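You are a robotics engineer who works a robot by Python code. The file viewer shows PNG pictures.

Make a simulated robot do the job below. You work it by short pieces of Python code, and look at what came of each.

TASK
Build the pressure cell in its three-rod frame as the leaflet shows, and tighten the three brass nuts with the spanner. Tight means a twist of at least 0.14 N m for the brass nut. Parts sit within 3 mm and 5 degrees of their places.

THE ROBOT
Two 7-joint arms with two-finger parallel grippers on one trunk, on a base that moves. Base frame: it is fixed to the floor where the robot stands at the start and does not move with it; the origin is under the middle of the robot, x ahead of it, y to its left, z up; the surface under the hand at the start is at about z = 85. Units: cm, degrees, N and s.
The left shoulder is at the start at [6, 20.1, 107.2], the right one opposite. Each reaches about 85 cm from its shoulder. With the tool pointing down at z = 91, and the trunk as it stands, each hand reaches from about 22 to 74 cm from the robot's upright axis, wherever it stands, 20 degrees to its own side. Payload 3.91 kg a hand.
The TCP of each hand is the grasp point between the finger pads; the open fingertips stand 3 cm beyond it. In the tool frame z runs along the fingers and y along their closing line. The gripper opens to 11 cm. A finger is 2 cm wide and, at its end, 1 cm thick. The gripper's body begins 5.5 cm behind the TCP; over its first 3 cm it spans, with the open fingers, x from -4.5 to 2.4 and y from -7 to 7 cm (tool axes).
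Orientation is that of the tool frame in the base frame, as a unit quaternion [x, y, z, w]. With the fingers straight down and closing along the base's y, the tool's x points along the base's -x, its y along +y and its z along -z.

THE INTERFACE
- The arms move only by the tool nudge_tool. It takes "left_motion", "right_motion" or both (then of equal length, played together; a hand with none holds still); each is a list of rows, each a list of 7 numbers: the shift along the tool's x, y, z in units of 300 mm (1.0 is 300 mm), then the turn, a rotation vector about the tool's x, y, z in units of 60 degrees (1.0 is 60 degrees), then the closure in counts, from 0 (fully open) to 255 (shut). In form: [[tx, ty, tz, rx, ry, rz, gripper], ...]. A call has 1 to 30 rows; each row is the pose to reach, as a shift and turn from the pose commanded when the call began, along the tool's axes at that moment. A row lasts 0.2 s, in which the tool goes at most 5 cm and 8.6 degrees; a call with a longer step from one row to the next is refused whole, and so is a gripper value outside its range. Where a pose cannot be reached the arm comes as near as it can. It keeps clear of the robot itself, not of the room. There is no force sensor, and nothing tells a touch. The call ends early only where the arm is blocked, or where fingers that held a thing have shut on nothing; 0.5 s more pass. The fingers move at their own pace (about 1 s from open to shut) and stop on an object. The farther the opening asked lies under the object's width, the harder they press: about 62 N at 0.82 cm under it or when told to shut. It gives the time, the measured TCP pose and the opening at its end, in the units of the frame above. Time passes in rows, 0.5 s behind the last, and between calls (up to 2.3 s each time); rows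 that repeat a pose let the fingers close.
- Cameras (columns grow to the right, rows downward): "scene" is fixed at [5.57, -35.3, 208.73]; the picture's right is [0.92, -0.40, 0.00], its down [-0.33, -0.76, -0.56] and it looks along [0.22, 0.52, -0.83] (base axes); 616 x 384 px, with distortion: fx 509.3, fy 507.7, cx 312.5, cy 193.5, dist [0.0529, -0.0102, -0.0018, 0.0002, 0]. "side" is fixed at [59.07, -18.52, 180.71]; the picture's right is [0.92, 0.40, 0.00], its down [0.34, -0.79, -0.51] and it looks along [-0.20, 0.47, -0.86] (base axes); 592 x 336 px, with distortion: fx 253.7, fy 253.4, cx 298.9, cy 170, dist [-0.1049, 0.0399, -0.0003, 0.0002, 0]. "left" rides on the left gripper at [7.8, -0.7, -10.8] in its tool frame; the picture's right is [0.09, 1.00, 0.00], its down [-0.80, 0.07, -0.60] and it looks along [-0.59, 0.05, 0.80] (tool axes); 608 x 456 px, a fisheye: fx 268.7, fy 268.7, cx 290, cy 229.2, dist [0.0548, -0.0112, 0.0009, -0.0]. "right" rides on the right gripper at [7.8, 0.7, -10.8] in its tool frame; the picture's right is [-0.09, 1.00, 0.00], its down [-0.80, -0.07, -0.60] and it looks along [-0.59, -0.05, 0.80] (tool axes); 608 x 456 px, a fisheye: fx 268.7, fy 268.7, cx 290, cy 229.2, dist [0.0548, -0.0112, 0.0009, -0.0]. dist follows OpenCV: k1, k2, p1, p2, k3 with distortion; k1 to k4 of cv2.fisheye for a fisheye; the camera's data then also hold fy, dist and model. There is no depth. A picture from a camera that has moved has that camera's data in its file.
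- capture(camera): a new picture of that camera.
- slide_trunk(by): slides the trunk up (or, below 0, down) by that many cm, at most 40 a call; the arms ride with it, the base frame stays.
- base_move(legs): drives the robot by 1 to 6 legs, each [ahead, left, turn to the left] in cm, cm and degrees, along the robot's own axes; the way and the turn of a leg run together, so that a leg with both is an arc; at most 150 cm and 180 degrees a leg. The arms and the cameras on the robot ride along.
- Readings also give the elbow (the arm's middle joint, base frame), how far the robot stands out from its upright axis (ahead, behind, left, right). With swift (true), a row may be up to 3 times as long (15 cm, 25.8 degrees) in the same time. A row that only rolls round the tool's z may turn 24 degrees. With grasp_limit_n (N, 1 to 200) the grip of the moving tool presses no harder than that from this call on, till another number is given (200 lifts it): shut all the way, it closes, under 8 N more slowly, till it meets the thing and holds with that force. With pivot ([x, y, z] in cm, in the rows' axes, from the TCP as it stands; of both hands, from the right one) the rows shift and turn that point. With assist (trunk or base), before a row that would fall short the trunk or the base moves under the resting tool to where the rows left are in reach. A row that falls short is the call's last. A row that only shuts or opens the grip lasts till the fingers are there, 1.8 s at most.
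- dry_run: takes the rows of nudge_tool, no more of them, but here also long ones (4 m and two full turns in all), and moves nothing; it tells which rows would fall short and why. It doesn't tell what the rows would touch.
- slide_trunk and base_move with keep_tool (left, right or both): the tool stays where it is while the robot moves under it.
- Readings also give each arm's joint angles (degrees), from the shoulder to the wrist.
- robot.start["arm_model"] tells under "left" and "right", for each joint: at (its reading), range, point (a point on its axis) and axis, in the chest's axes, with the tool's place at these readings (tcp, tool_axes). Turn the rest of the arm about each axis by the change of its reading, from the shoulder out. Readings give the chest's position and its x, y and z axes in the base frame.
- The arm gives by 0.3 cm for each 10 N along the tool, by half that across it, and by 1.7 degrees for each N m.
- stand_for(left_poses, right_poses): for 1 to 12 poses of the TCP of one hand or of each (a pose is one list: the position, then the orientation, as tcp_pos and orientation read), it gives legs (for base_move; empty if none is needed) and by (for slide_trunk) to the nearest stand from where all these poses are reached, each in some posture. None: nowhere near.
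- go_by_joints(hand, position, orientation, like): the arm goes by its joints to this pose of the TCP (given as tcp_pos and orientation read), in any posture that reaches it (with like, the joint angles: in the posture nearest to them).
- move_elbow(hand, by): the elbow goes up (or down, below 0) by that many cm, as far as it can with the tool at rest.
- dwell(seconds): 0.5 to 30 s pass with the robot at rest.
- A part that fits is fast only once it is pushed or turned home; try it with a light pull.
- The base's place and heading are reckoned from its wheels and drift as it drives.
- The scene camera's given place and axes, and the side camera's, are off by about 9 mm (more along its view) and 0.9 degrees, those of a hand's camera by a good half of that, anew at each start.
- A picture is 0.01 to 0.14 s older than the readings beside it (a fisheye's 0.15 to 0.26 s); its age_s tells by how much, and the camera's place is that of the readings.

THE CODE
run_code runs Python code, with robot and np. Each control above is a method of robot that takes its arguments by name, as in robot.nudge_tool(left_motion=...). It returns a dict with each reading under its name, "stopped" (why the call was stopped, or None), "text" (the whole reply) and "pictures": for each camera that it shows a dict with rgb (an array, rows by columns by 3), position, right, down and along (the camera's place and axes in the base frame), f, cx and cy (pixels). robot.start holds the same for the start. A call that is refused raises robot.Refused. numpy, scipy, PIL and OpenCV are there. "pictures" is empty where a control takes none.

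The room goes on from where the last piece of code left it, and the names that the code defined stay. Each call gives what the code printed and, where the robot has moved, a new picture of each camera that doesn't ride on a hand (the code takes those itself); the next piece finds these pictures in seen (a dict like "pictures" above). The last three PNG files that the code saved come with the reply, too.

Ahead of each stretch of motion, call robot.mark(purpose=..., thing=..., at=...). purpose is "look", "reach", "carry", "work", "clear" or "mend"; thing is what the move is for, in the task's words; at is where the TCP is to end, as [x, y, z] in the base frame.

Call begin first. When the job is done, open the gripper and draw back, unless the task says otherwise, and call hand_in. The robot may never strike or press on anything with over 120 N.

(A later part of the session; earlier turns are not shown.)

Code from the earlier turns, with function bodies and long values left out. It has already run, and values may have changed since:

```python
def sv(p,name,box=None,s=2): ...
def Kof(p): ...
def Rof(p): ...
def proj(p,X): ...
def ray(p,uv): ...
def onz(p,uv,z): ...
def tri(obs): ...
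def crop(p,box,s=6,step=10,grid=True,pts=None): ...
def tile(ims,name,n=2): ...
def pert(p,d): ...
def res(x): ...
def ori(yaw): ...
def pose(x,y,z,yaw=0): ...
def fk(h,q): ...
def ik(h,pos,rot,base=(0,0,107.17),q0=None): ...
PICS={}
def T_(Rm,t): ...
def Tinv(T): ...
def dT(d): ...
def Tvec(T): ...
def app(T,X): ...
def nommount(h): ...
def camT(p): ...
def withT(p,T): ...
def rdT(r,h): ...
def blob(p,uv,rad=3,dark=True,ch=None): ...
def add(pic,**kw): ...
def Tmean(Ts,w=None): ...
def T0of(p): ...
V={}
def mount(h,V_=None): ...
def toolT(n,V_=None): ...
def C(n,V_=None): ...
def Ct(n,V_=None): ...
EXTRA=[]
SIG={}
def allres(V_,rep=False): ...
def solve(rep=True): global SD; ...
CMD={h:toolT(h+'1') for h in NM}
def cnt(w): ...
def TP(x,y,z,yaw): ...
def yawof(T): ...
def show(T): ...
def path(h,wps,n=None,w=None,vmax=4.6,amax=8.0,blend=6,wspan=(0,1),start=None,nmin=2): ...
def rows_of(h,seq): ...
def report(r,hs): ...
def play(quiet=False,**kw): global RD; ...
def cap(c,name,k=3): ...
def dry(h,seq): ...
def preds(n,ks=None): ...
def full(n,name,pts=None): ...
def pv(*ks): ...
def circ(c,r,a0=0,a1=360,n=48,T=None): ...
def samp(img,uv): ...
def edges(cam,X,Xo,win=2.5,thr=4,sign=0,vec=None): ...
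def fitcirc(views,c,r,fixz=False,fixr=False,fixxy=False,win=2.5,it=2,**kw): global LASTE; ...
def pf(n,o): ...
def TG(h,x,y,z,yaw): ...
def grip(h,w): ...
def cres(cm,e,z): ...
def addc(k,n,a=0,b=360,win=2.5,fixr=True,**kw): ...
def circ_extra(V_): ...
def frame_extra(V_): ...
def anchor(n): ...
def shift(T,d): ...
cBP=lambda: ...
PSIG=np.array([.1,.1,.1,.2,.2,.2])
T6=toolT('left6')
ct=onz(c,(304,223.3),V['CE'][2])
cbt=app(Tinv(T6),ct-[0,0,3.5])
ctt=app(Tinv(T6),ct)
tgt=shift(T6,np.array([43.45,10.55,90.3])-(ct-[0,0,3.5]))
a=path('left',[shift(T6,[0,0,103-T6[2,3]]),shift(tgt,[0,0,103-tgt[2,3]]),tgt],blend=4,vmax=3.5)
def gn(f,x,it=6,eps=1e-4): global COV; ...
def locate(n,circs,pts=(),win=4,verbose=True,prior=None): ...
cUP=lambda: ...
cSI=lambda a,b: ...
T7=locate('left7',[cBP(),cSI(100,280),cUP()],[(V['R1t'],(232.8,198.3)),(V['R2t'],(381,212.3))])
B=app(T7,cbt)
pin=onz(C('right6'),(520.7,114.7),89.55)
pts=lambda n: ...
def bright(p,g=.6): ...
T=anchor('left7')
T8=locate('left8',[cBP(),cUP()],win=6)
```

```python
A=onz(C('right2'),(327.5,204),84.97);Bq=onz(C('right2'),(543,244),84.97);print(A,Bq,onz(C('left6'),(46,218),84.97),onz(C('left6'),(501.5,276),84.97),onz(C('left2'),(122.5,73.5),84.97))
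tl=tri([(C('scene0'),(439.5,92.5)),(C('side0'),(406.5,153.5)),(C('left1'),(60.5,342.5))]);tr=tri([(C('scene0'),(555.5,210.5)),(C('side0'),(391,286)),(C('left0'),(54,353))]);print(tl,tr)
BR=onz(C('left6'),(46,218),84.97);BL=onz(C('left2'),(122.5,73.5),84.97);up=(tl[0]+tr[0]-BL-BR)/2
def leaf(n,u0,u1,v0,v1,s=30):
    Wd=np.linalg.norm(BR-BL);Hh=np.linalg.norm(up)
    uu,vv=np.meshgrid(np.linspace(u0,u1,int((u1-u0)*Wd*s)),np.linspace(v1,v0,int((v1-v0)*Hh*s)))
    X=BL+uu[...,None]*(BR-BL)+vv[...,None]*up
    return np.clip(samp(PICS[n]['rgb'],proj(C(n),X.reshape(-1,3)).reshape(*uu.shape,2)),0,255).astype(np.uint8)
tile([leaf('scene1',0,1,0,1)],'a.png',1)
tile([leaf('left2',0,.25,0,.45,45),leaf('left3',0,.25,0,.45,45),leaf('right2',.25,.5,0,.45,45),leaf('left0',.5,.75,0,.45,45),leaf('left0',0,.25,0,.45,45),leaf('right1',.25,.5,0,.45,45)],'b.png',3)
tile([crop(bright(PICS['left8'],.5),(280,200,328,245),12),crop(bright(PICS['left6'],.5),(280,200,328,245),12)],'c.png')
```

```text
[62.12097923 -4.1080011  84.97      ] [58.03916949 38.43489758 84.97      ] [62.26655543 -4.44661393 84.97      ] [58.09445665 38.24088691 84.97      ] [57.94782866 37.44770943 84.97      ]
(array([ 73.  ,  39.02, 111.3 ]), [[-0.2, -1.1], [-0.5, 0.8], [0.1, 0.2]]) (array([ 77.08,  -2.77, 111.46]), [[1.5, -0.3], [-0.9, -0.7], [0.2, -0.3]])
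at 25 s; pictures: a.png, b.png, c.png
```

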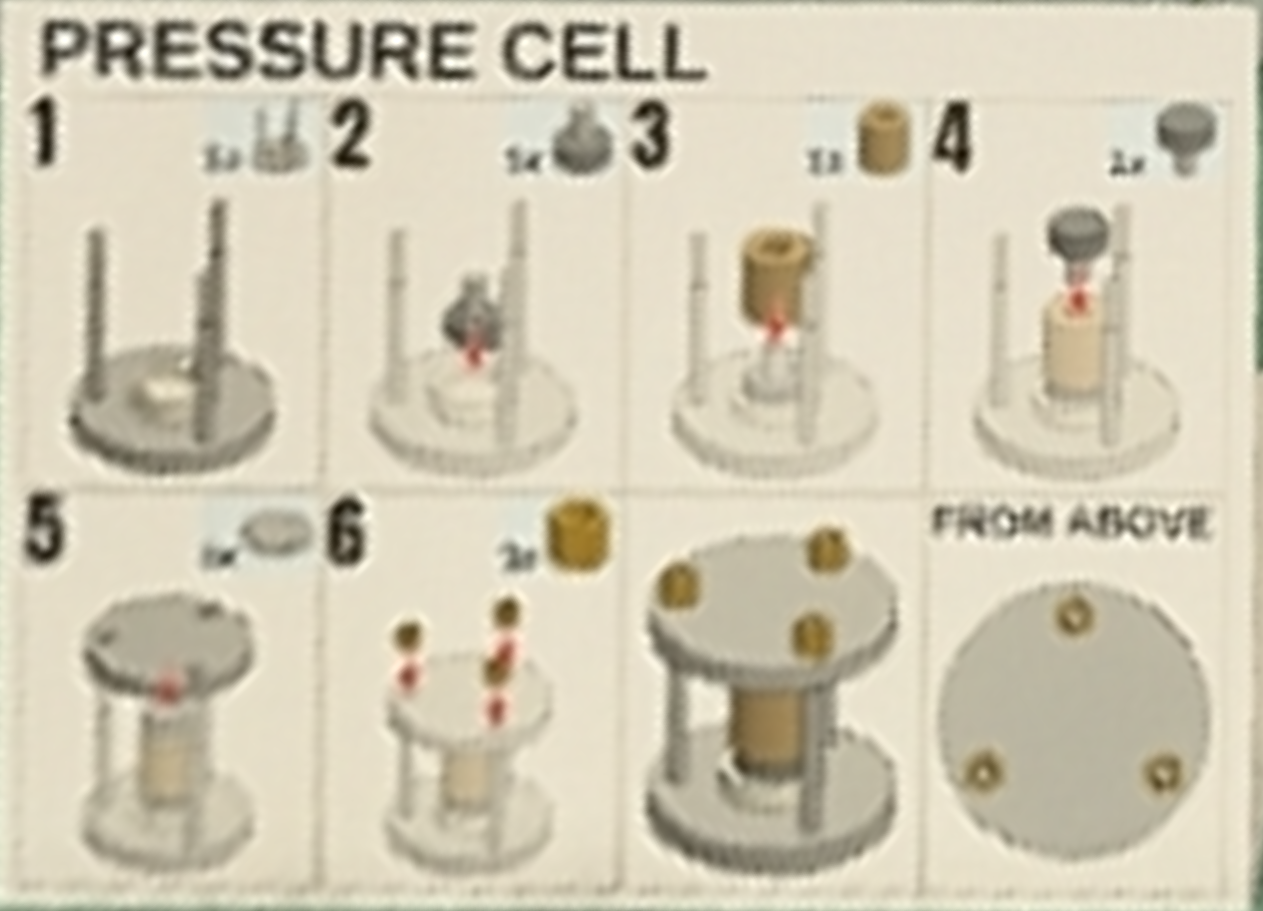

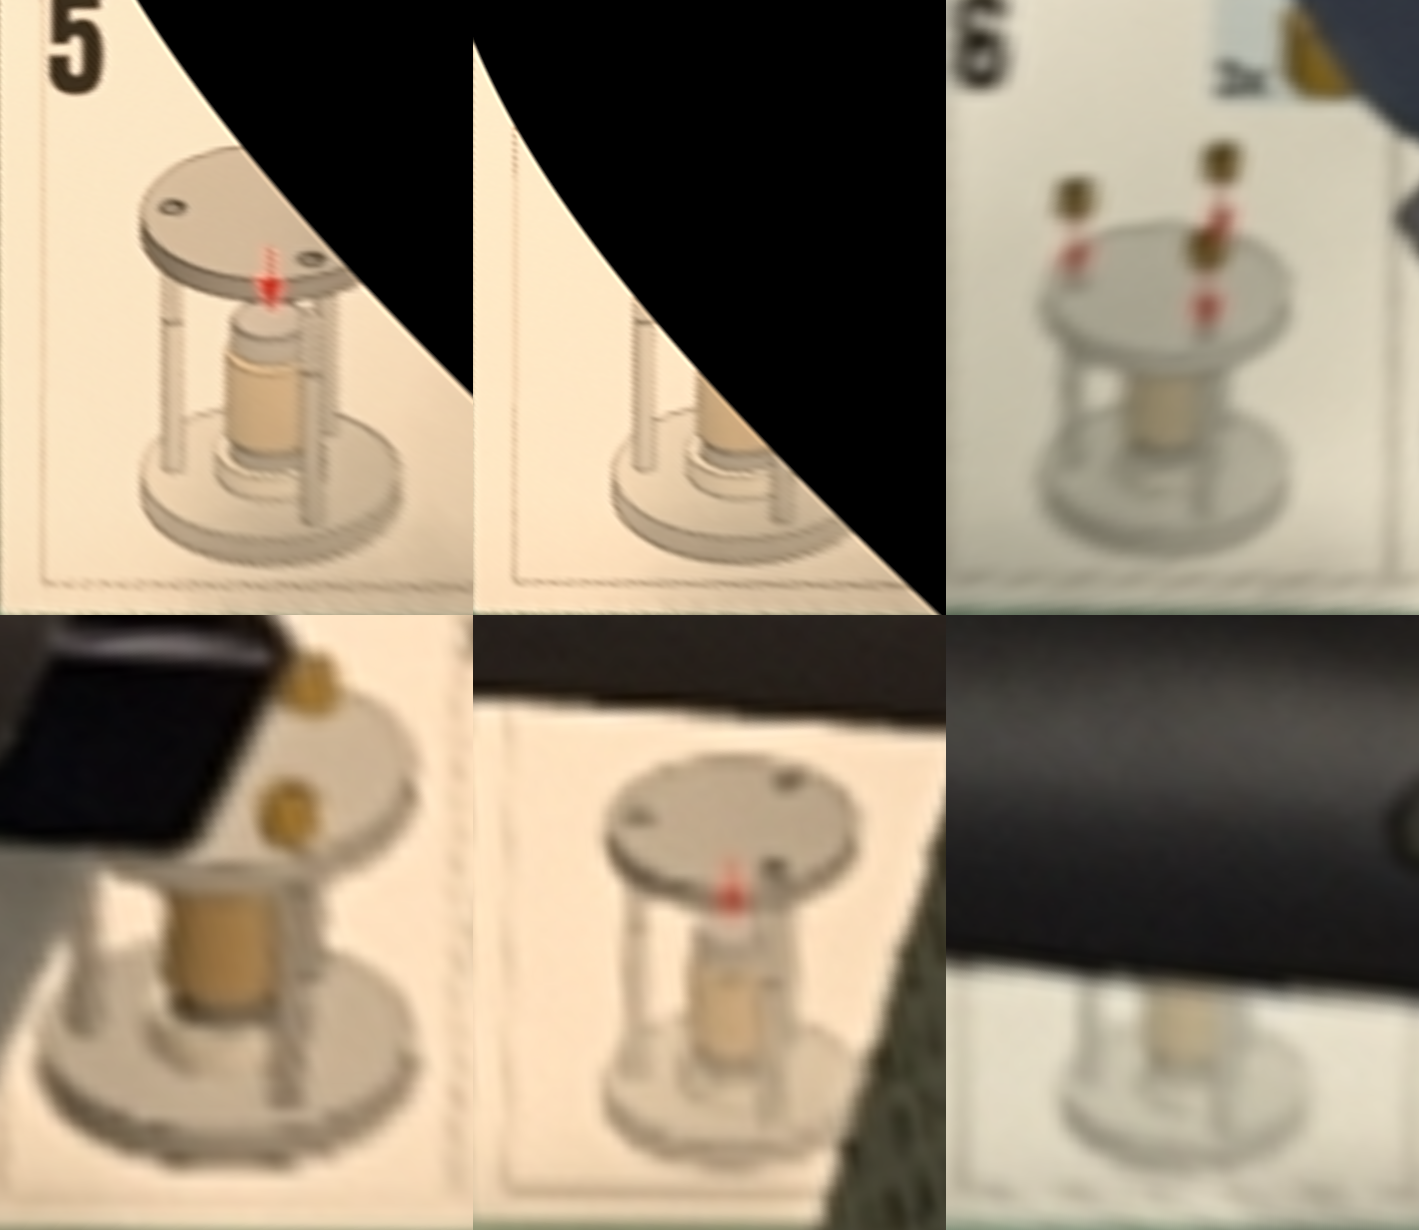

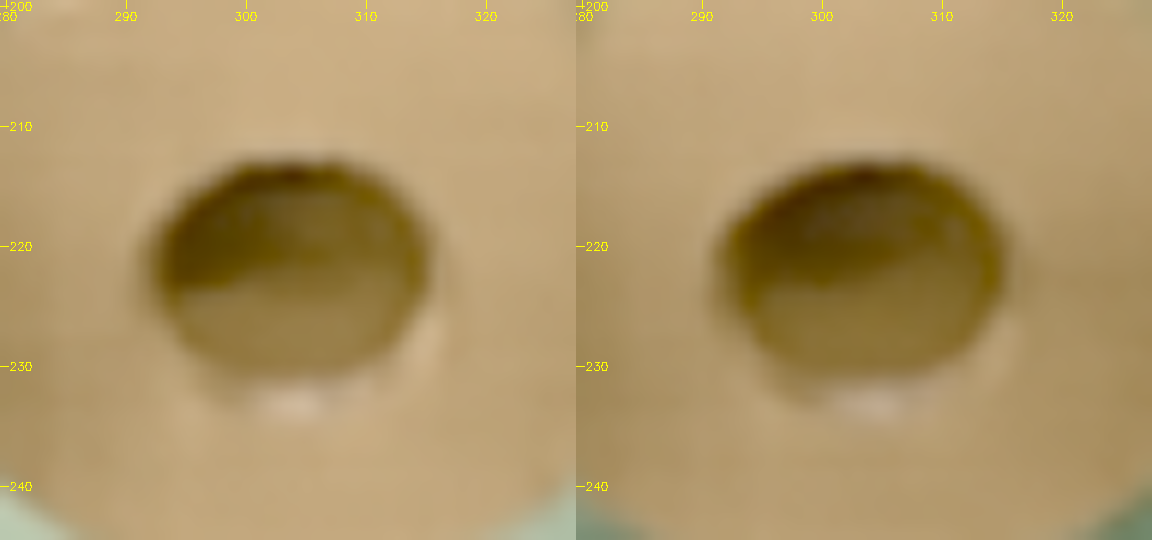

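```python
locate('right8',[cBP(),cUP()]);anchor('right8')
robot.mark(purpose='clear',thing='body of the pressure cell',at=[43.6,10.6,103])
T=CMD['left']
play(left=[(shift(T,[0,0,.5]),cnt(5.0))]*3,quiet=True)
T=CMD['left']
PLc=np.mean([V[k] for k in('hA','hB','hC')],0);print(PLc,[np.degrees(np.arctan2(*(V[k]-PLc)[1::-1])).round(1) for k in('hA','hB','hC')])
ux,uy=V['UP'][:2]
robot.mark(purpose='reach',thing='upper piston of the pressure cell',at=[ux,uy,90.65])
a=path('left',[shift(T,[0,0,12]),TP(PLc[0],PLc[1],103,-31),TP(PLc[0],PLc[1],94.5,-31)],w=11,wspan=(.25,.7),blend=5)
t=TP(ux,uy,90.68,20)
b=path('right',[t],n=len(a),w=4.6)
r=play(left=a,right=b)
cap('left','left9');cap('right','right9');full('left9','l.png');full('right9','r.png')
```

```text
right8 pose [54.74, -11.03, 101.12, 20.2, -0.06, 0.04] d [ 0.02  0.04 -0.    0.05  0.02  0.01] [(39, 0.07), (48, 0.17)] []
[42.20776215 61.10279325 88.68101721] [np.float64(-151.0), np.float64(89.1), np.float64(-31.0)]
left cmd [42.21, 61.1, 94.5, -31.0, 0.0, 0.0] rd [42.11, 61.4, 94.32, -30.6, -0.39, -0.13] d [-0.1   0.3  -0.18] w 10.98 q [9.1, 20.0, 4.2, 115.6, -29.9, 47.1, -14.4]
right cmd [54.45, -10.54, 90.68, 20.0, 0.0, -0.0] rd [54.18, -10.23, 90.55, 20.04, -0.02, 0.11] d [-0.27  0.31 -0.13] w 4.61 q [15.1, 42.4, -18.6, 73.5, -6.1, 56.2, -45.2]
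t 29.8 stopped None chest [2.85, 35.05, 107.08]
at 30 s; pictures: scene, side, l.png, r.png
```

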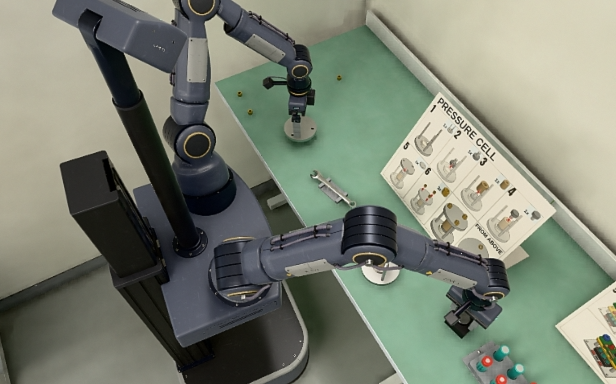

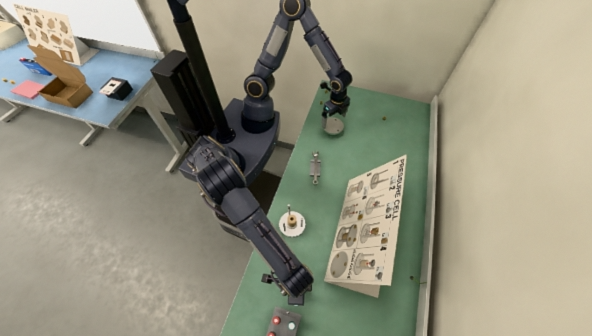

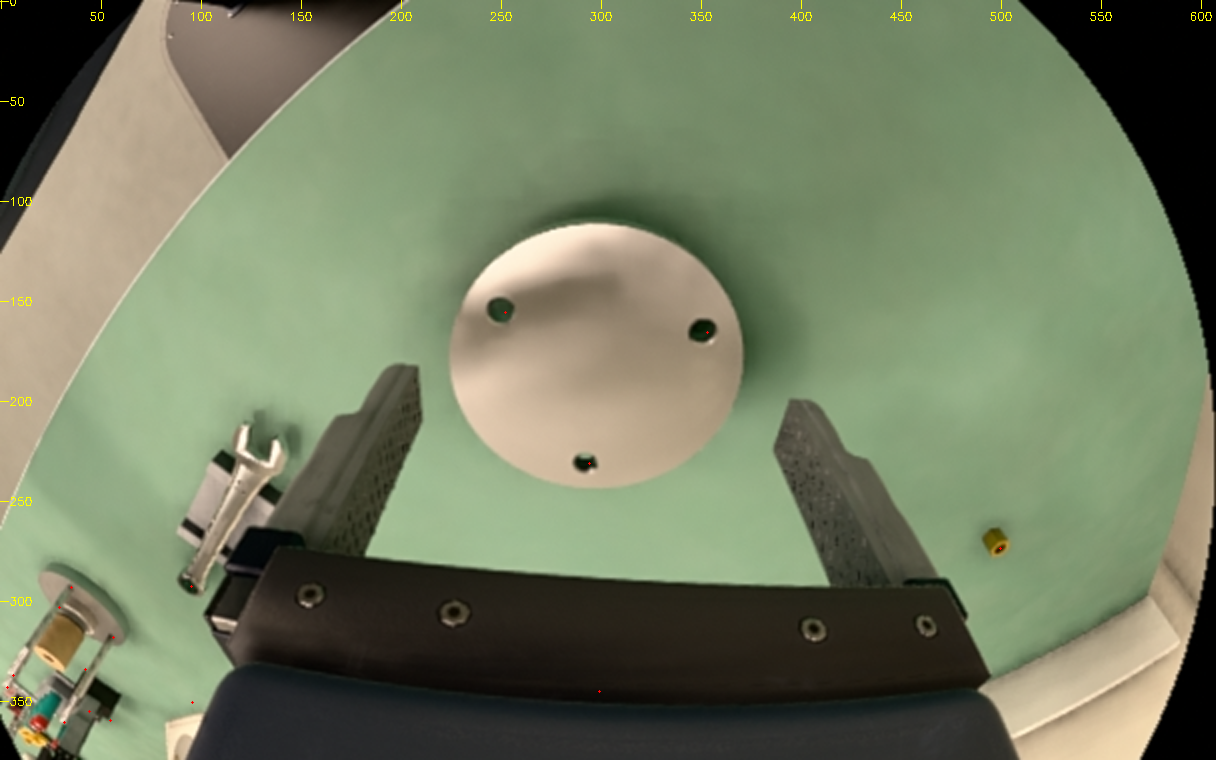

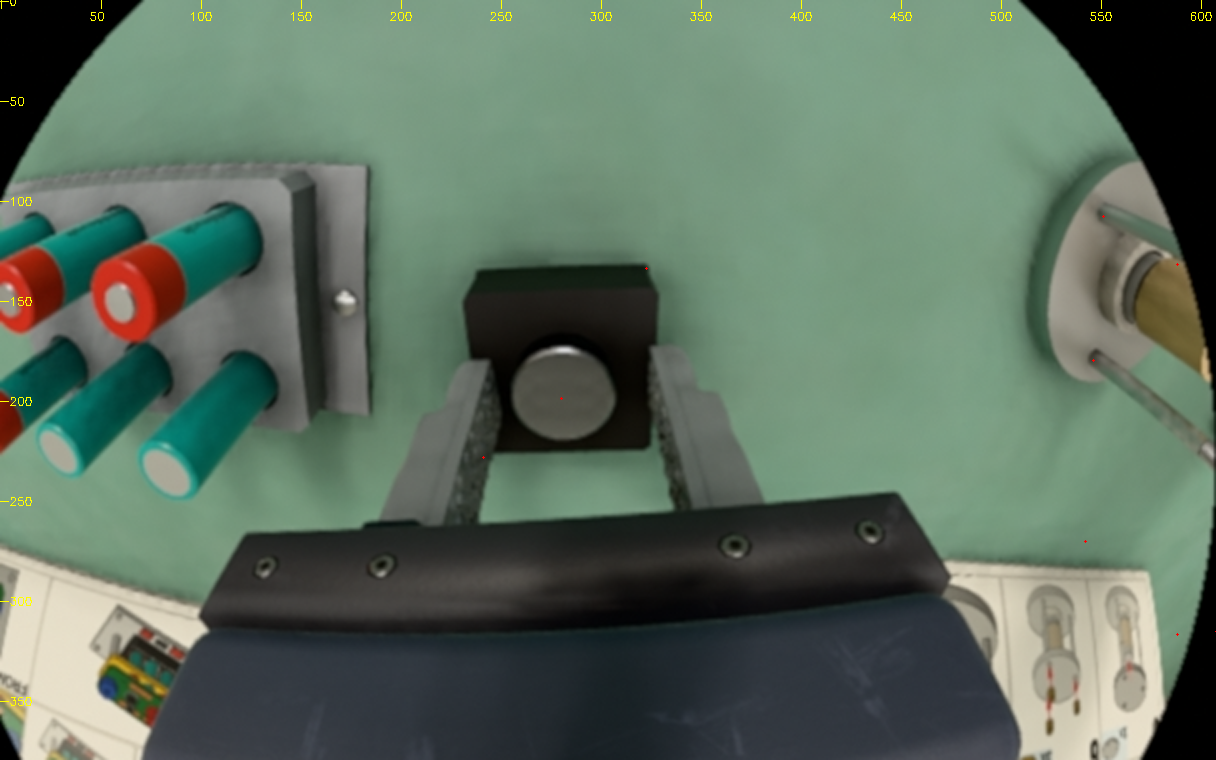

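```python
L=PICS['left9'];Rr=PICS['right9']
add('left9',hA=blob(L,(250,154.5),9),hB=blob(L,(350.7,164.8),9),N3=blob(L,(499,274),3),ring=(93.3,290))
SIG[('ring','left9')]=1;SIG[('hA','left9')]=.6;SIG[('hB','left9')]=.6
add('right9',blkA=(323,131.3),UPtop=(281.3,196.2))
solve(False)
addc('UP','right9',sign=-1);addc('BP','right9',190,370,vec=(-1,.7,0),thr=3)
for n in['left0','left1','right0','right1','left9']: addc('PL',n,vec=(-1,.5,0))
def plate_extra(V_):
    x,y,z,_=V_['PL'];a=V_['pa'][0];rr=V_['fr'][3];r=[]
    for i,k in enumerate(['hC','hB','hA']):
        r+=list((V_[k]-[x+rr*np.cos(np.radians(a+120*i)),y+rr*np.sin(np.radians(a+120*i)),z])/[.02,.02,.06])
    return r
V['pa']=np.array([-31.]);EXTRA.append(plate_extra)
solve();pv('fr','BP','SO','UP','PL','pa','R1t','N1','N2','N3','m_left','m_right','pad')
for n in('left9','right9'):print(show(toolT(n)),show(PICS[n]['Tcmd']))
print(app(Tinv(toolT('right9')),V['UP'][:3]))
tile([crop(Rr,(505,70,608,210),6),crop(L,(0,270,90,380),7)],'a.png')
tile([crop(L,(80,200,160,305),8),crop(L,(485,255,512,284),20,5)],'b.png')
```

```text
UP right9 [ 54.43 -10.52  88.47   1.51] 31
BP right9 [43.43 10.6  85.98  5.02] 42
PL left0 [42.17 61.07 88.7   5.01] 48
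PL left1 [42.16 61.11 88.7   5.01] 48
PL right0 [42.23 61.2  88.7   5.04] 47
PL right1 [42.18 61.08 88.7   5.02] 48
PL left9 [42.2  61.05 88.7   4.99] 47
left0 {} rms 0.17 [-0.04 -0.05 -0.02  0.02 -0.1  -0.01]
right0 {} rms 0.19 [ 0.04  0.05  0.09 -0.09 -0.21 -0.08]
scene0 {'R1t': [0.3, -1.1]} rms 0.26 [0.]
side0 {} rms 0.14 [0.]
left1 {} rms 0.14 [ 0.03 -0.1  -0.11  0.03  0.07  0.13]
right2 {} rms 0.17 [ 0.02  0.    0.06  0.17 -0.02  0.11]
right4 {} rms 0.21 [ 0.02  0.02  0.03  0.08  0.01 -0.01]
right1 {'R3t': [-0.6, 1.0]} rms 0.27 [ 0.05  0.12 -0.05 -0.01  0.03  0.02]
left9 {'ring': [1.4, 1.5]} rms 0.63 [-0.02  0.14 -0.03  0.24  0.06 -0.01]
left2 {} rms 0.01 [ 0.06 -0.05  0.08  0.16  0.06 -0.1 ]
left3 {} rms 0.02 [ 0.06  0.01  0.04  0.08  0.03 -0.1 ]
left4 {'ring': [-0.4, -0.8], 'R1b': [-0.2, 0.9], 'R2b': [0.3, 0.9]} rms 0.46 [ 0.04 -0.06 -0.11 -0.05 -0.12  0.  ]
left6 {'ring': [0.7, 0.5]} rms 0.29 [-0.09 -0.02  0.04  0.   -0.07 -0.1 ]
right9 {} rms 0.14 [-0.08 -0.06 -0.03 -0.01 -0.04  0.03]
left pad [[-0.1, 0.3], [0.0, 0.2], [0.2, 0.2], [-0.1, -0.6]] [0.01 0.01] scr [[-0.0, -0.1], [0.0, -0.1], [0.0, 0.1], [-0.0, 0.1]] mount [-0.56 -0.52  0.05 -0.2  -0.56 -0.53]
right pad [[-0.2, -0.2], [0.2, 0.0], [0.1, -0.1], [0.1, -0.1]] [ 0.04  0.04 -0.03] scr [[0.0, 0.0], [-0.0, -0.0], [-0.1, -0.0], [0.0, 0.0]] mount [ 0.13  0.34 -0.29 -0.12  0.4   0.01]
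chi 0.5
fr [43.41 10.56  8.64  3.79] [0.05 0.04 0.19 0.01]
BP [43.42 10.56 85.98  5.02] [0.05 0.04 0.08 0.01]
SO [43.41 10.56 87.    2.13] [0.05 0.04 0.08 0.01]
UP [ 54.41 -10.55  88.48   1.51] [0.06 0.05 0.09 0.01]
PL [42.17 61.07 88.7   5.01] [0.06 0.05 0.08 0.01]
pa [-30.98] [0.24]
R1t [42.04  7.03 95.39] [0.05 0.04 0.08]
N1 [31.02 76.16 85.97] [0.07 0.07 0.09]
N2 [30.62 85.07 85.98] [0.07 0.08 0.1 ]
N3 [63.83 78.55 85.96] [0.08 0.08 0.09]
m_left [ 0.29 -0.72  0.32  0.75 -0.27 -0.09] [0.03 0.01 0.06 0.06 0.09 0.07]
m_right [-0.14  0.21 -0.45 -0.32 -0.15 -0.23] [0.03 0.01 0.06 0.05 0.09 0.06]
pad [0.96 2.99 0.   5.5 ] [0.01 0.05 0.02 0.01]
[42.18, 61.41, 94.37, -30.59, -0.65, -0.2] [42.21, 61.1, 94.5, -31.0, 0.0, 0.0]
[54.33, -10.3, 90.66, 19.98, -0.05, 0.17] [54.45, -10.54, 90.68, 20.0, 0.0, -0.0]
[ 0.00726679 -0.26768077  2.17719074]
at 30 s; pictures: a.png, b.png
```

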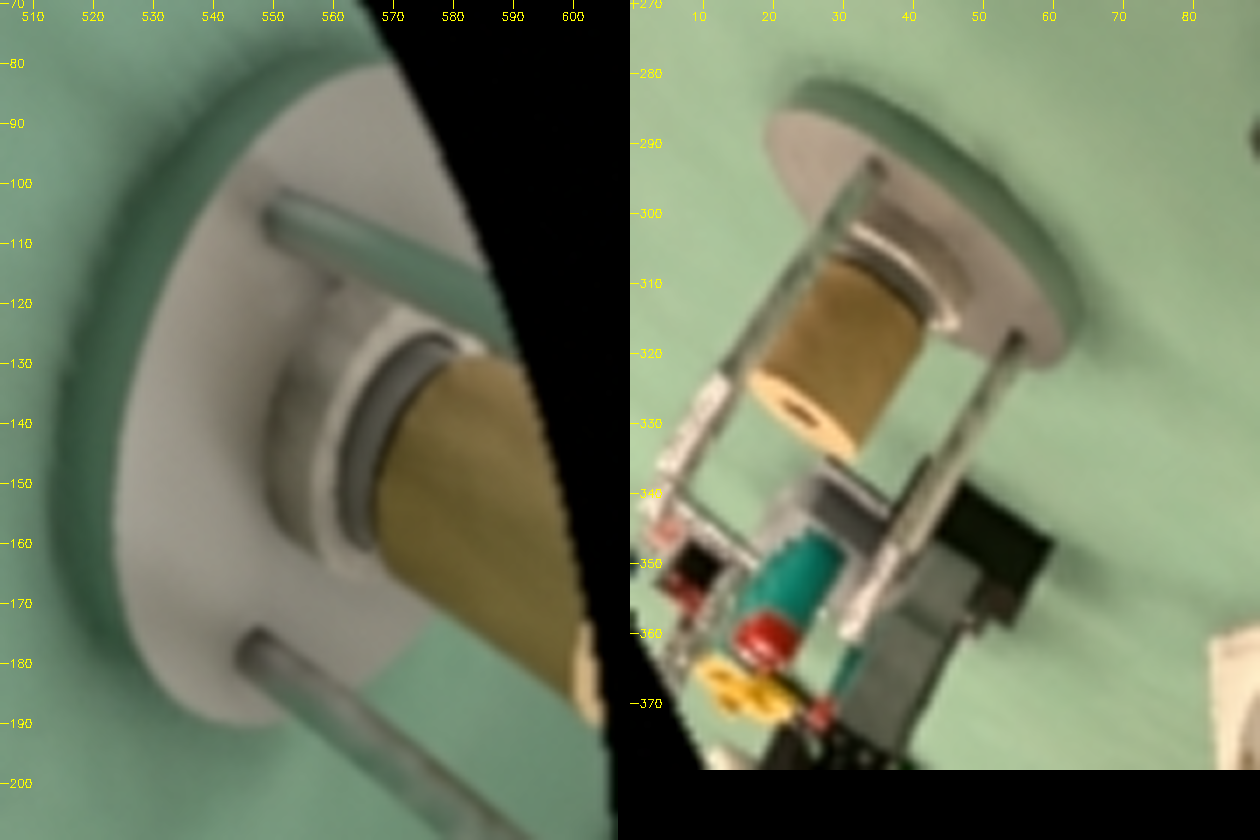

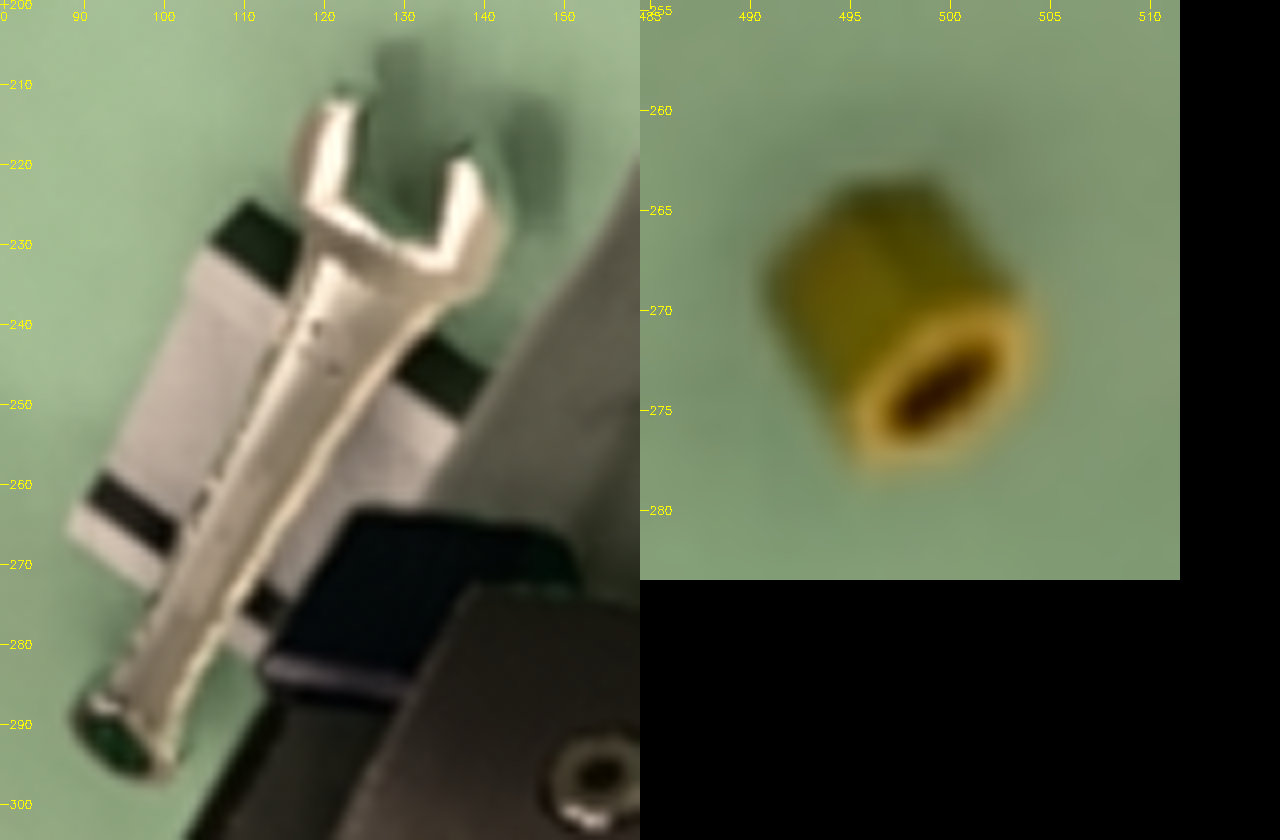

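```python
T=anchor('right9');anchor('left9')
t=T@dT([0,-.25,0,0,0,0])
r=play(right=[(t,cnt(3.8)),(t,255)],grasp_limit_n=25)
cap('right','right10')
FX,FY=V['fr'][:2]
robot.mark(purpose='carry',thing='upper piston of the pressure cell',at=[FX,FY,95.2])
assert 2.6<r['right_width']<3.2
b=path('right',[shift(t,[0,0,13]),TP(FX-.05,FY,104,8.7),TP(FX-.05,FY,97.5,8.7)],blend=5,vmax=3.6)
print([show(x[0])[:3] for x in b])
r=play(right=b)
cap('left','left11');cap('right','right11');full('right11','r.png')
tile([crop(PICS['right11'],(225,60,355,225),6),crop(PICS['left11'],(0,270,80,380),9)],'a.png')
```

```text
right cmd [54.41, -10.53, 90.66, 19.98, -0.05, 0.17] rd [54.19, -10.51, 90.57, 19.58, 0.0, 0.0] d [-0.22  0.02 -0.09] w 2.9 q [15.3, 42.5, -18.6, 73.1, -6.1, 56.3, -45.1]
t 31.4 stopped None chest [2.83, 35.04, 107.08]
[[54.41, -10.53, 91.49], [54.41, -10.53, 93.99], [54.41, -10.53, 97.32], [54.32, -10.36, 100.45], [53.75, -9.28, 102.58], [52.67, -7.21, 103.62], [51.17, -4.34, 103.76], [49.62, -1.39, 103.8], [48.08, 1.56, 103.85], [46.53, 4.51, 103.9], [45.01, 7.41, 103.89], [43.93, 9.47, 102.92], [43.41, 10.46, 100.73], [43.36, 10.56, 98.33], [43.36, 10.56, 97.5]]
right cmd [43.36, 10.56, 97.5, 8.7, 0.0, 0.0] rd [43.5, 10.35, 97.06, 8.38, 0.25, -0.33] d [ 0.14 -0.21 -0.44] w 2.9 q [-14.7, 20.0, -18.5, 112.2, -18.8, 49.0, 1.1]
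t 35.3 stopped None chest [2.81, 35.07, 107.08]
at 35 s; pictures: scene, side, r.png, a.png
```

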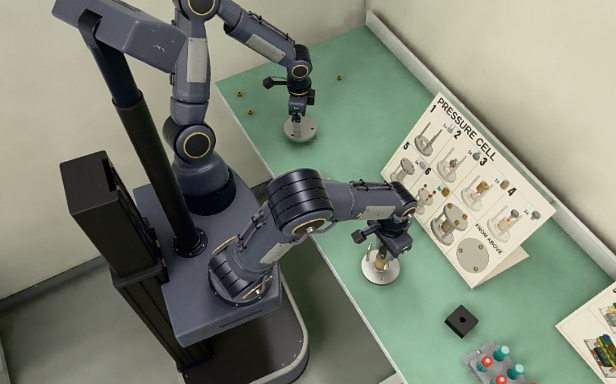

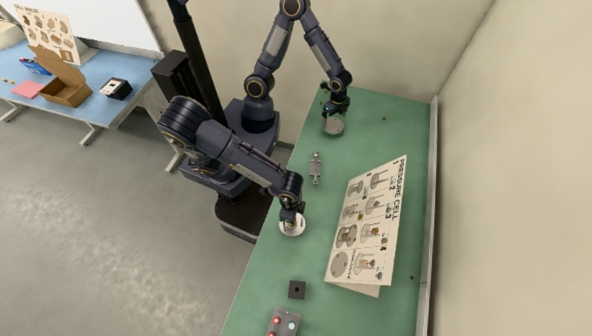

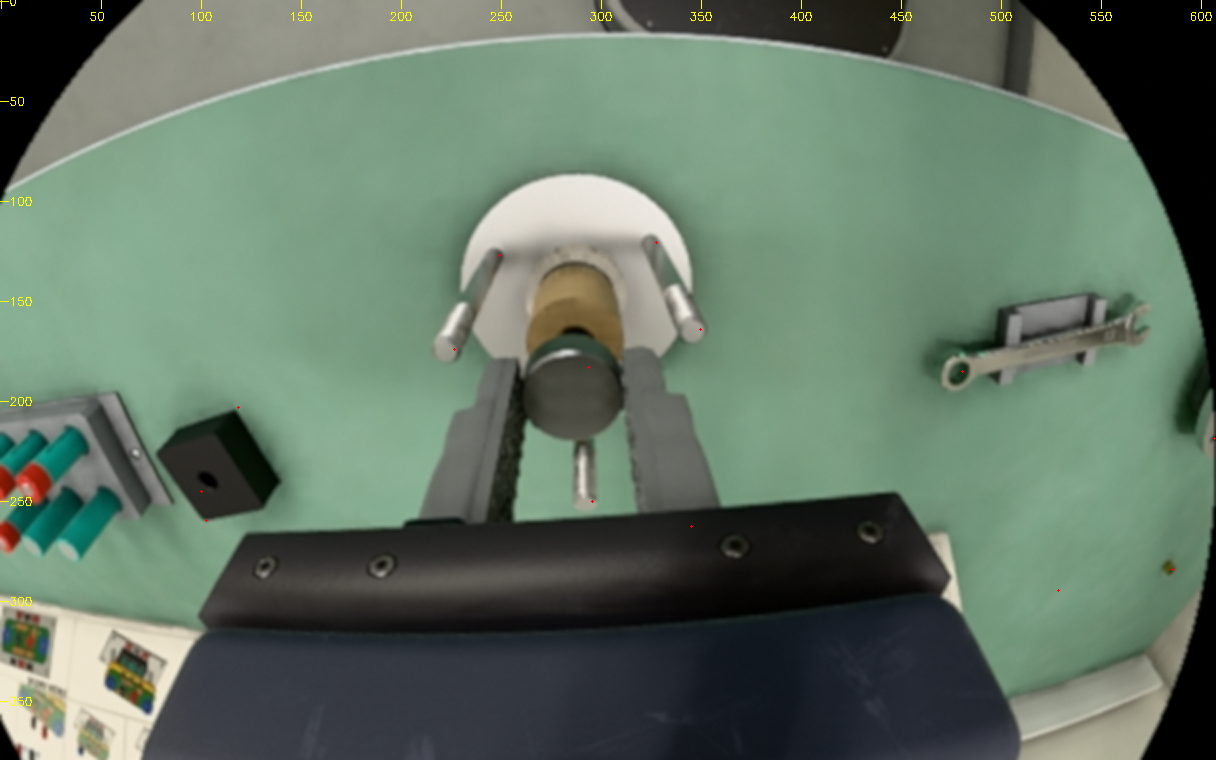

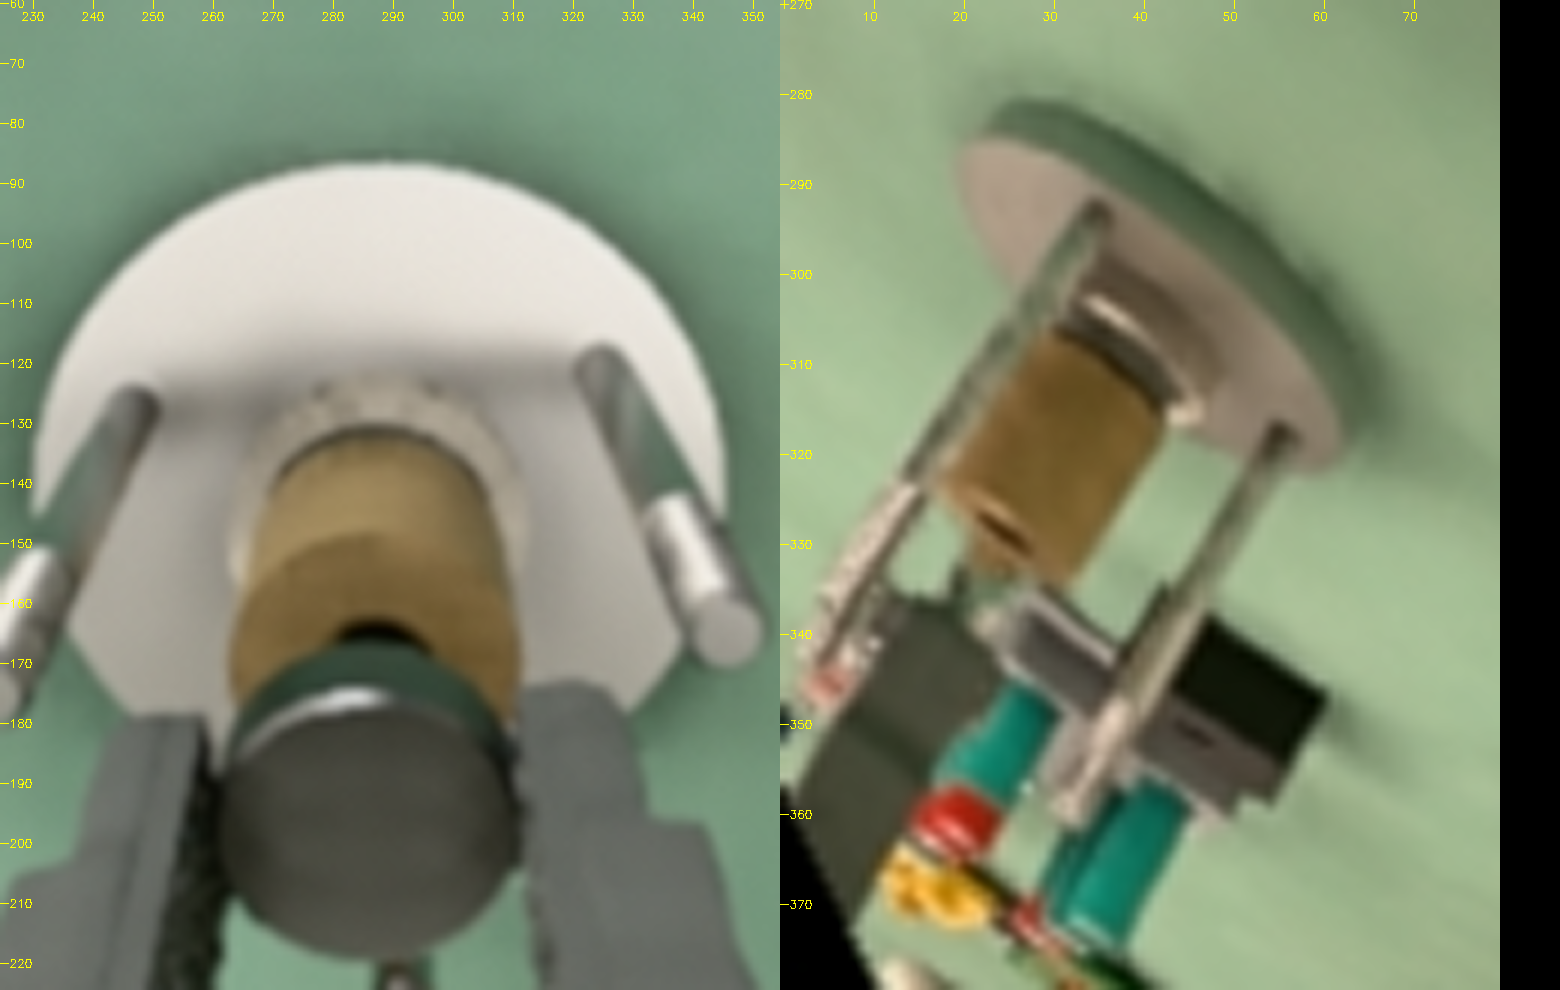

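```python
Rr=PICS['right11']
tile([crop(Rr,(208,158,238,188),14,5),crop(Rr,(330,148,360,178),14,5),crop(Rr,(277,232,307,262),14,5)],'b.png',3)
add('right11',R1t=(223.5,174.6),R2t=(345.6,165),R3t=(292,250.3),blkA=(116.5,204),ring=blob(Rr,(479,186),9))
SIG[('ring','right11')]=1;SIG[('blkA','right11')]=1;SIG[('R3t','right11')]=1
solve(False)
addc('BP','right11',vec=(-1,.7,0),thr=3)
solve();pv('fr','BP','R1t','m_right')
T=toolT('right11');print(show(T))
c=C('right11')
ctop=pf('cell top',fitcirc([('right11',85,120),('right11',258,290)],[FX,FY,91.5],1.7,fixz=True,fixr=True,vec=(0,0,1),thr=3))
cbot=pf('cell bot',fitcirc([('right11',110,270)],[FX,FY,88.0],1.7,fixz=True,fixr=True,vec=(-1,0,1),thr=2))
ctop2=pf('cell top near',fitcirc([('right11',110,270)],[FX,FY,91.5],1.7,fixz=True,fixr=True,sign=1,thr=2))
bo=pf('bore',fitcirc([('right11',140,240)],[FX,FY,91.5],.66,fixz=True,fixr=True,sign=1,thr=3))
up=pf('up top',fitcirc([('right11',-60,60)],app(T,[0,0,2.18]),1.5,fixz=True,fixr=True,sign=1,thr=3))
upb=pf('up bottom',fitcirc([('right11',125,165),('right11',212,250)],app(T,[0,0,3.18]),1.5,fixz=True,fixr=True,vec=(1,0,0),thr=3))
print(app(Tinv(T),[up[:3],upb[:3]]))
pts=np.vstack([proj(c,circ(cbot[:3],1.7,n=36)),proj(c,circ(ctop2[:3],1.7,n=36)),proj(c,circ(up[:3],1.5,n=36)),proj(c,circ(upb[:3],1.5,n=36)),proj(c,circ(bo[:3],.66,n=16))])
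tile([crop(Rr,(250,120,325,225),9,pts=pts)],'a.png',1)
```

```text
BP right11 [43.43 10.5  85.98  5.02] 29
left0 {} rms 0.17 [-0.04 -0.04 -0.03  0.02 -0.09 -0.01]
right0 {} rms 0.2 [ 0.04  0.05  0.09 -0.08 -0.21 -0.07]
scene0 {'R1t': [0.3, -1.1]} rms 0.25 [0.]
side0 {} rms 0.14 [0.]
left1 {} rms 0.14 [ 0.03 -0.11 -0.11  0.03  0.07  0.13]
right2 {} rms 0.17 [ 0.02 -0.02  0.06  0.18 -0.03  0.12]
right4 {} rms 0.2 [ 0.02 -0.    0.03  0.09 -0.01  0.  ]
right1 {'R3t': [-0.7, 1.0]} rms 0.26 [ 0.05  0.11 -0.05  0.    0.02  0.03]
left9 {'ring': [1.4, 1.5]} rms 0.63 [-0.03  0.13 -0.03  0.24  0.05 -0.02]
left2 {} rms 0.02 [ 0.06 -0.06  0.08  0.17  0.06 -0.1 ]
left3 {} rms 0.02 [ 0.05  0.    0.05  0.09  0.03 -0.1 ]
left4 {'ring': [-0.2, -0.8], 'R1b': [-0.1, 0.9], 'R2b': [0.3, 0.9]} rms 0.47 [ 0.03 -0.08 -0.11 -0.04 -0.13  0.  ]
left6 {'ring': [0.8, 0.6]} rms 0.32 [-0.09 -0.04  0.03  0.   -0.08 -0.11]
right11 {} rms 0.37 [ 0.03  0.18 -0.01 -0.13  0.07 -0.12]
right9 {} rms 0.13 [-0.09 -0.09 -0.03  0.   -0.04  0.04]
left pad [[-0.1, 0.3], [0.1, 0.2], [0.2, 0.2], [-0.1, -0.7]] [0.01 0.01] scr [[-0.0, -0.1], [0.0, -0.1], [0.0, 0.1], [-0.0, 0.1]] mount [-0.56 -0.52  0.05 -0.2  -0.57 -0.53]
right pad [[-0.2, -0.2], [0.2, 0.0], [0.1, -0.1], [0.1, -0.1]] [ 0.04  0.05 -0.03] scr [[0.0, 0.0], [-0.0, -0.0], [-0.0, -0.0], [0.0, 0.0]] mount [ 0.12  0.34 -0.29 -0.11  0.42  0.  ]
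chi 0.5
fr [43.42 10.53  8.59  3.79] [0.05 0.04 0.18 0.01]
BP [43.42 10.53 85.98  5.02] [0.05 0.04 0.08 0.01]
R1t [42.04  7.01 95.38] [0.05 0.04 0.08]
m_right [-0.14  0.21 -0.45 -0.33 -0.14 -0.25] [0.03 0.01 0.06 0.05 0.09 0.06]
[43.48, 10.48, 97.18, 8.51, 0.13, -0.2]
cell top [43.433 10.525 91.5    1.7  ] (0.16, 96)
cell bot [43.449 10.513 88.     1.7  ] (0.14, 48)
cell top near [43.454 10.524 91.5    1.7  ] (0.11, 37)
bore [43.449 10.498 91.5    0.66 ] (0.06, 48)
up top [43.529 10.436 94.997  1.5  ] (0.14, 40)
up bottom [43.534 10.462 93.997  1.5  ] (0.1, 88)
[[-0.03984378 -0.04371108  2.18023526]
 [-0.04675549 -0.01475192  3.180136  ]]
at 35 s; pictures: b.png, a.png
```

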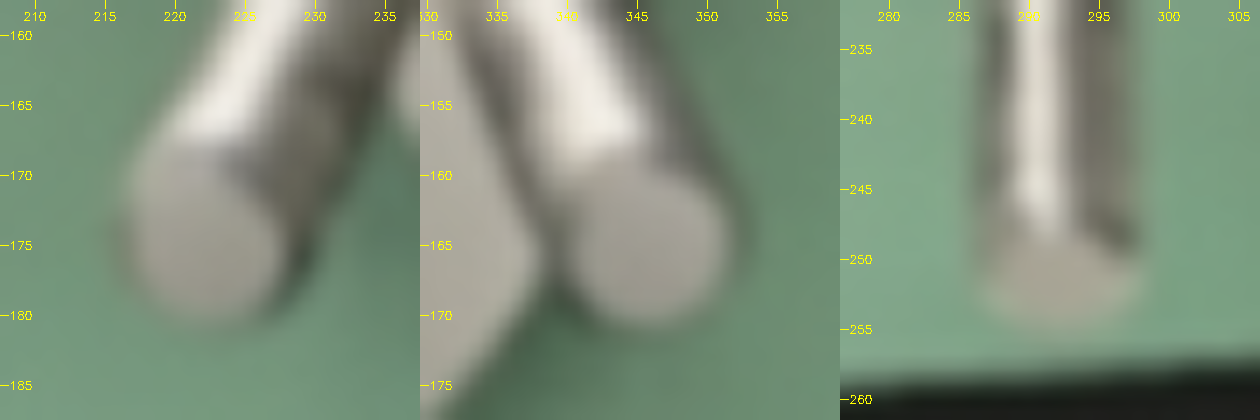

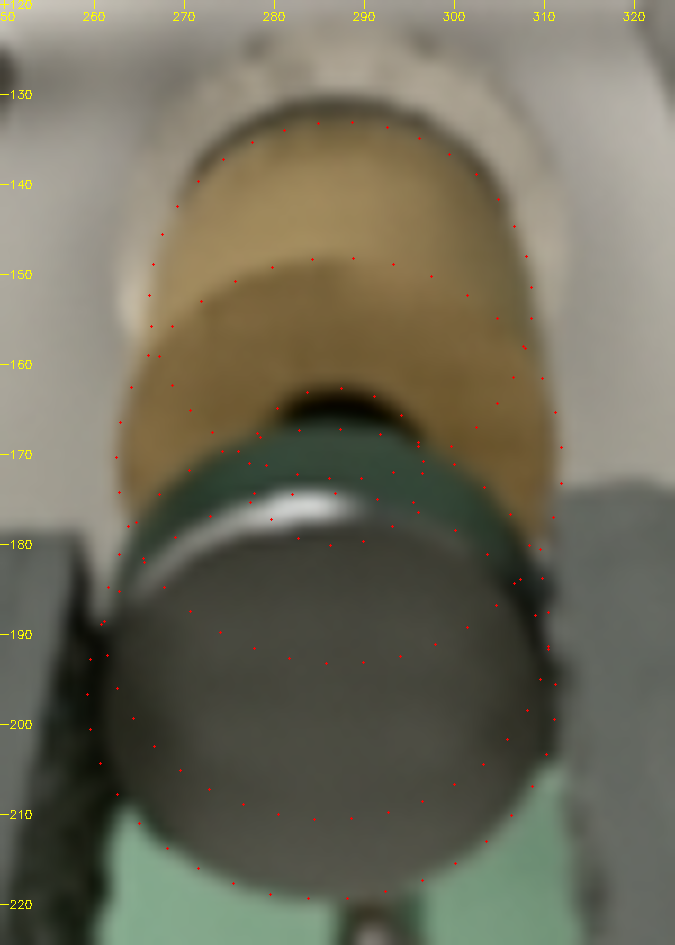

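```python
add('right11',R1t=(222.6,175.4),R2t=(345.8,165.4),R3t=(292.2,251.8));SIG[('R3t','right11')]=.45
T=anchor('right11')
r=play(right=path('right',[shift(T,[-.08,.06,-.35]),shift(T,[-.08,.06,-2.1])],vmax=.6,blend=.2))
cap('left','left12');cap('right','right12')
Rr=PICS['right12']
def rodtip(k): return (np.r_[V[k],.33],0,360,{})
T12=locate('right12',[cBP()],[(V['ring'],blob(Rr,proj(C('right12'),V['ring'])[0],9))],win=5)
tile([crop(PICS['right12'],(205,80,365,245),6),crop(PICS['left12'],(0,270,80,380),9)],'a.png')
print(fitcirc([('right12',-60,60)],app(T12,[0,0,2.18]),1.5,fixz=True,fixr=True,sign=1,thr=3))
```

```text
right cmd [43.4, 10.54, 95.08, 8.51, 0.13, -0.2] rd [43.38, 10.5, 95.11, 8.38, 0.25, -0.33] d [-0.02 -0.04  0.03] w 2.9 q [-13.9, 22.2, -18.7, 113.7, -19.0, 45.2, 1.4]
t 36.9 stopped None chest [2.81, 35.07, 107.08]
right12 pose [43.27, 10.53, 95.17, 8.48, 0.19, -0.37] d [ 0.11  0.08 -0.01  0.03  0.05 -0.11] [(31, 0.09)] [[-0.1, -0.2]]
(array([43.31940173, 10.47399745, 92.99201142,  1.5       ]), 0.15, 46)
at 37 s; pictures: scene, side, a.png
```

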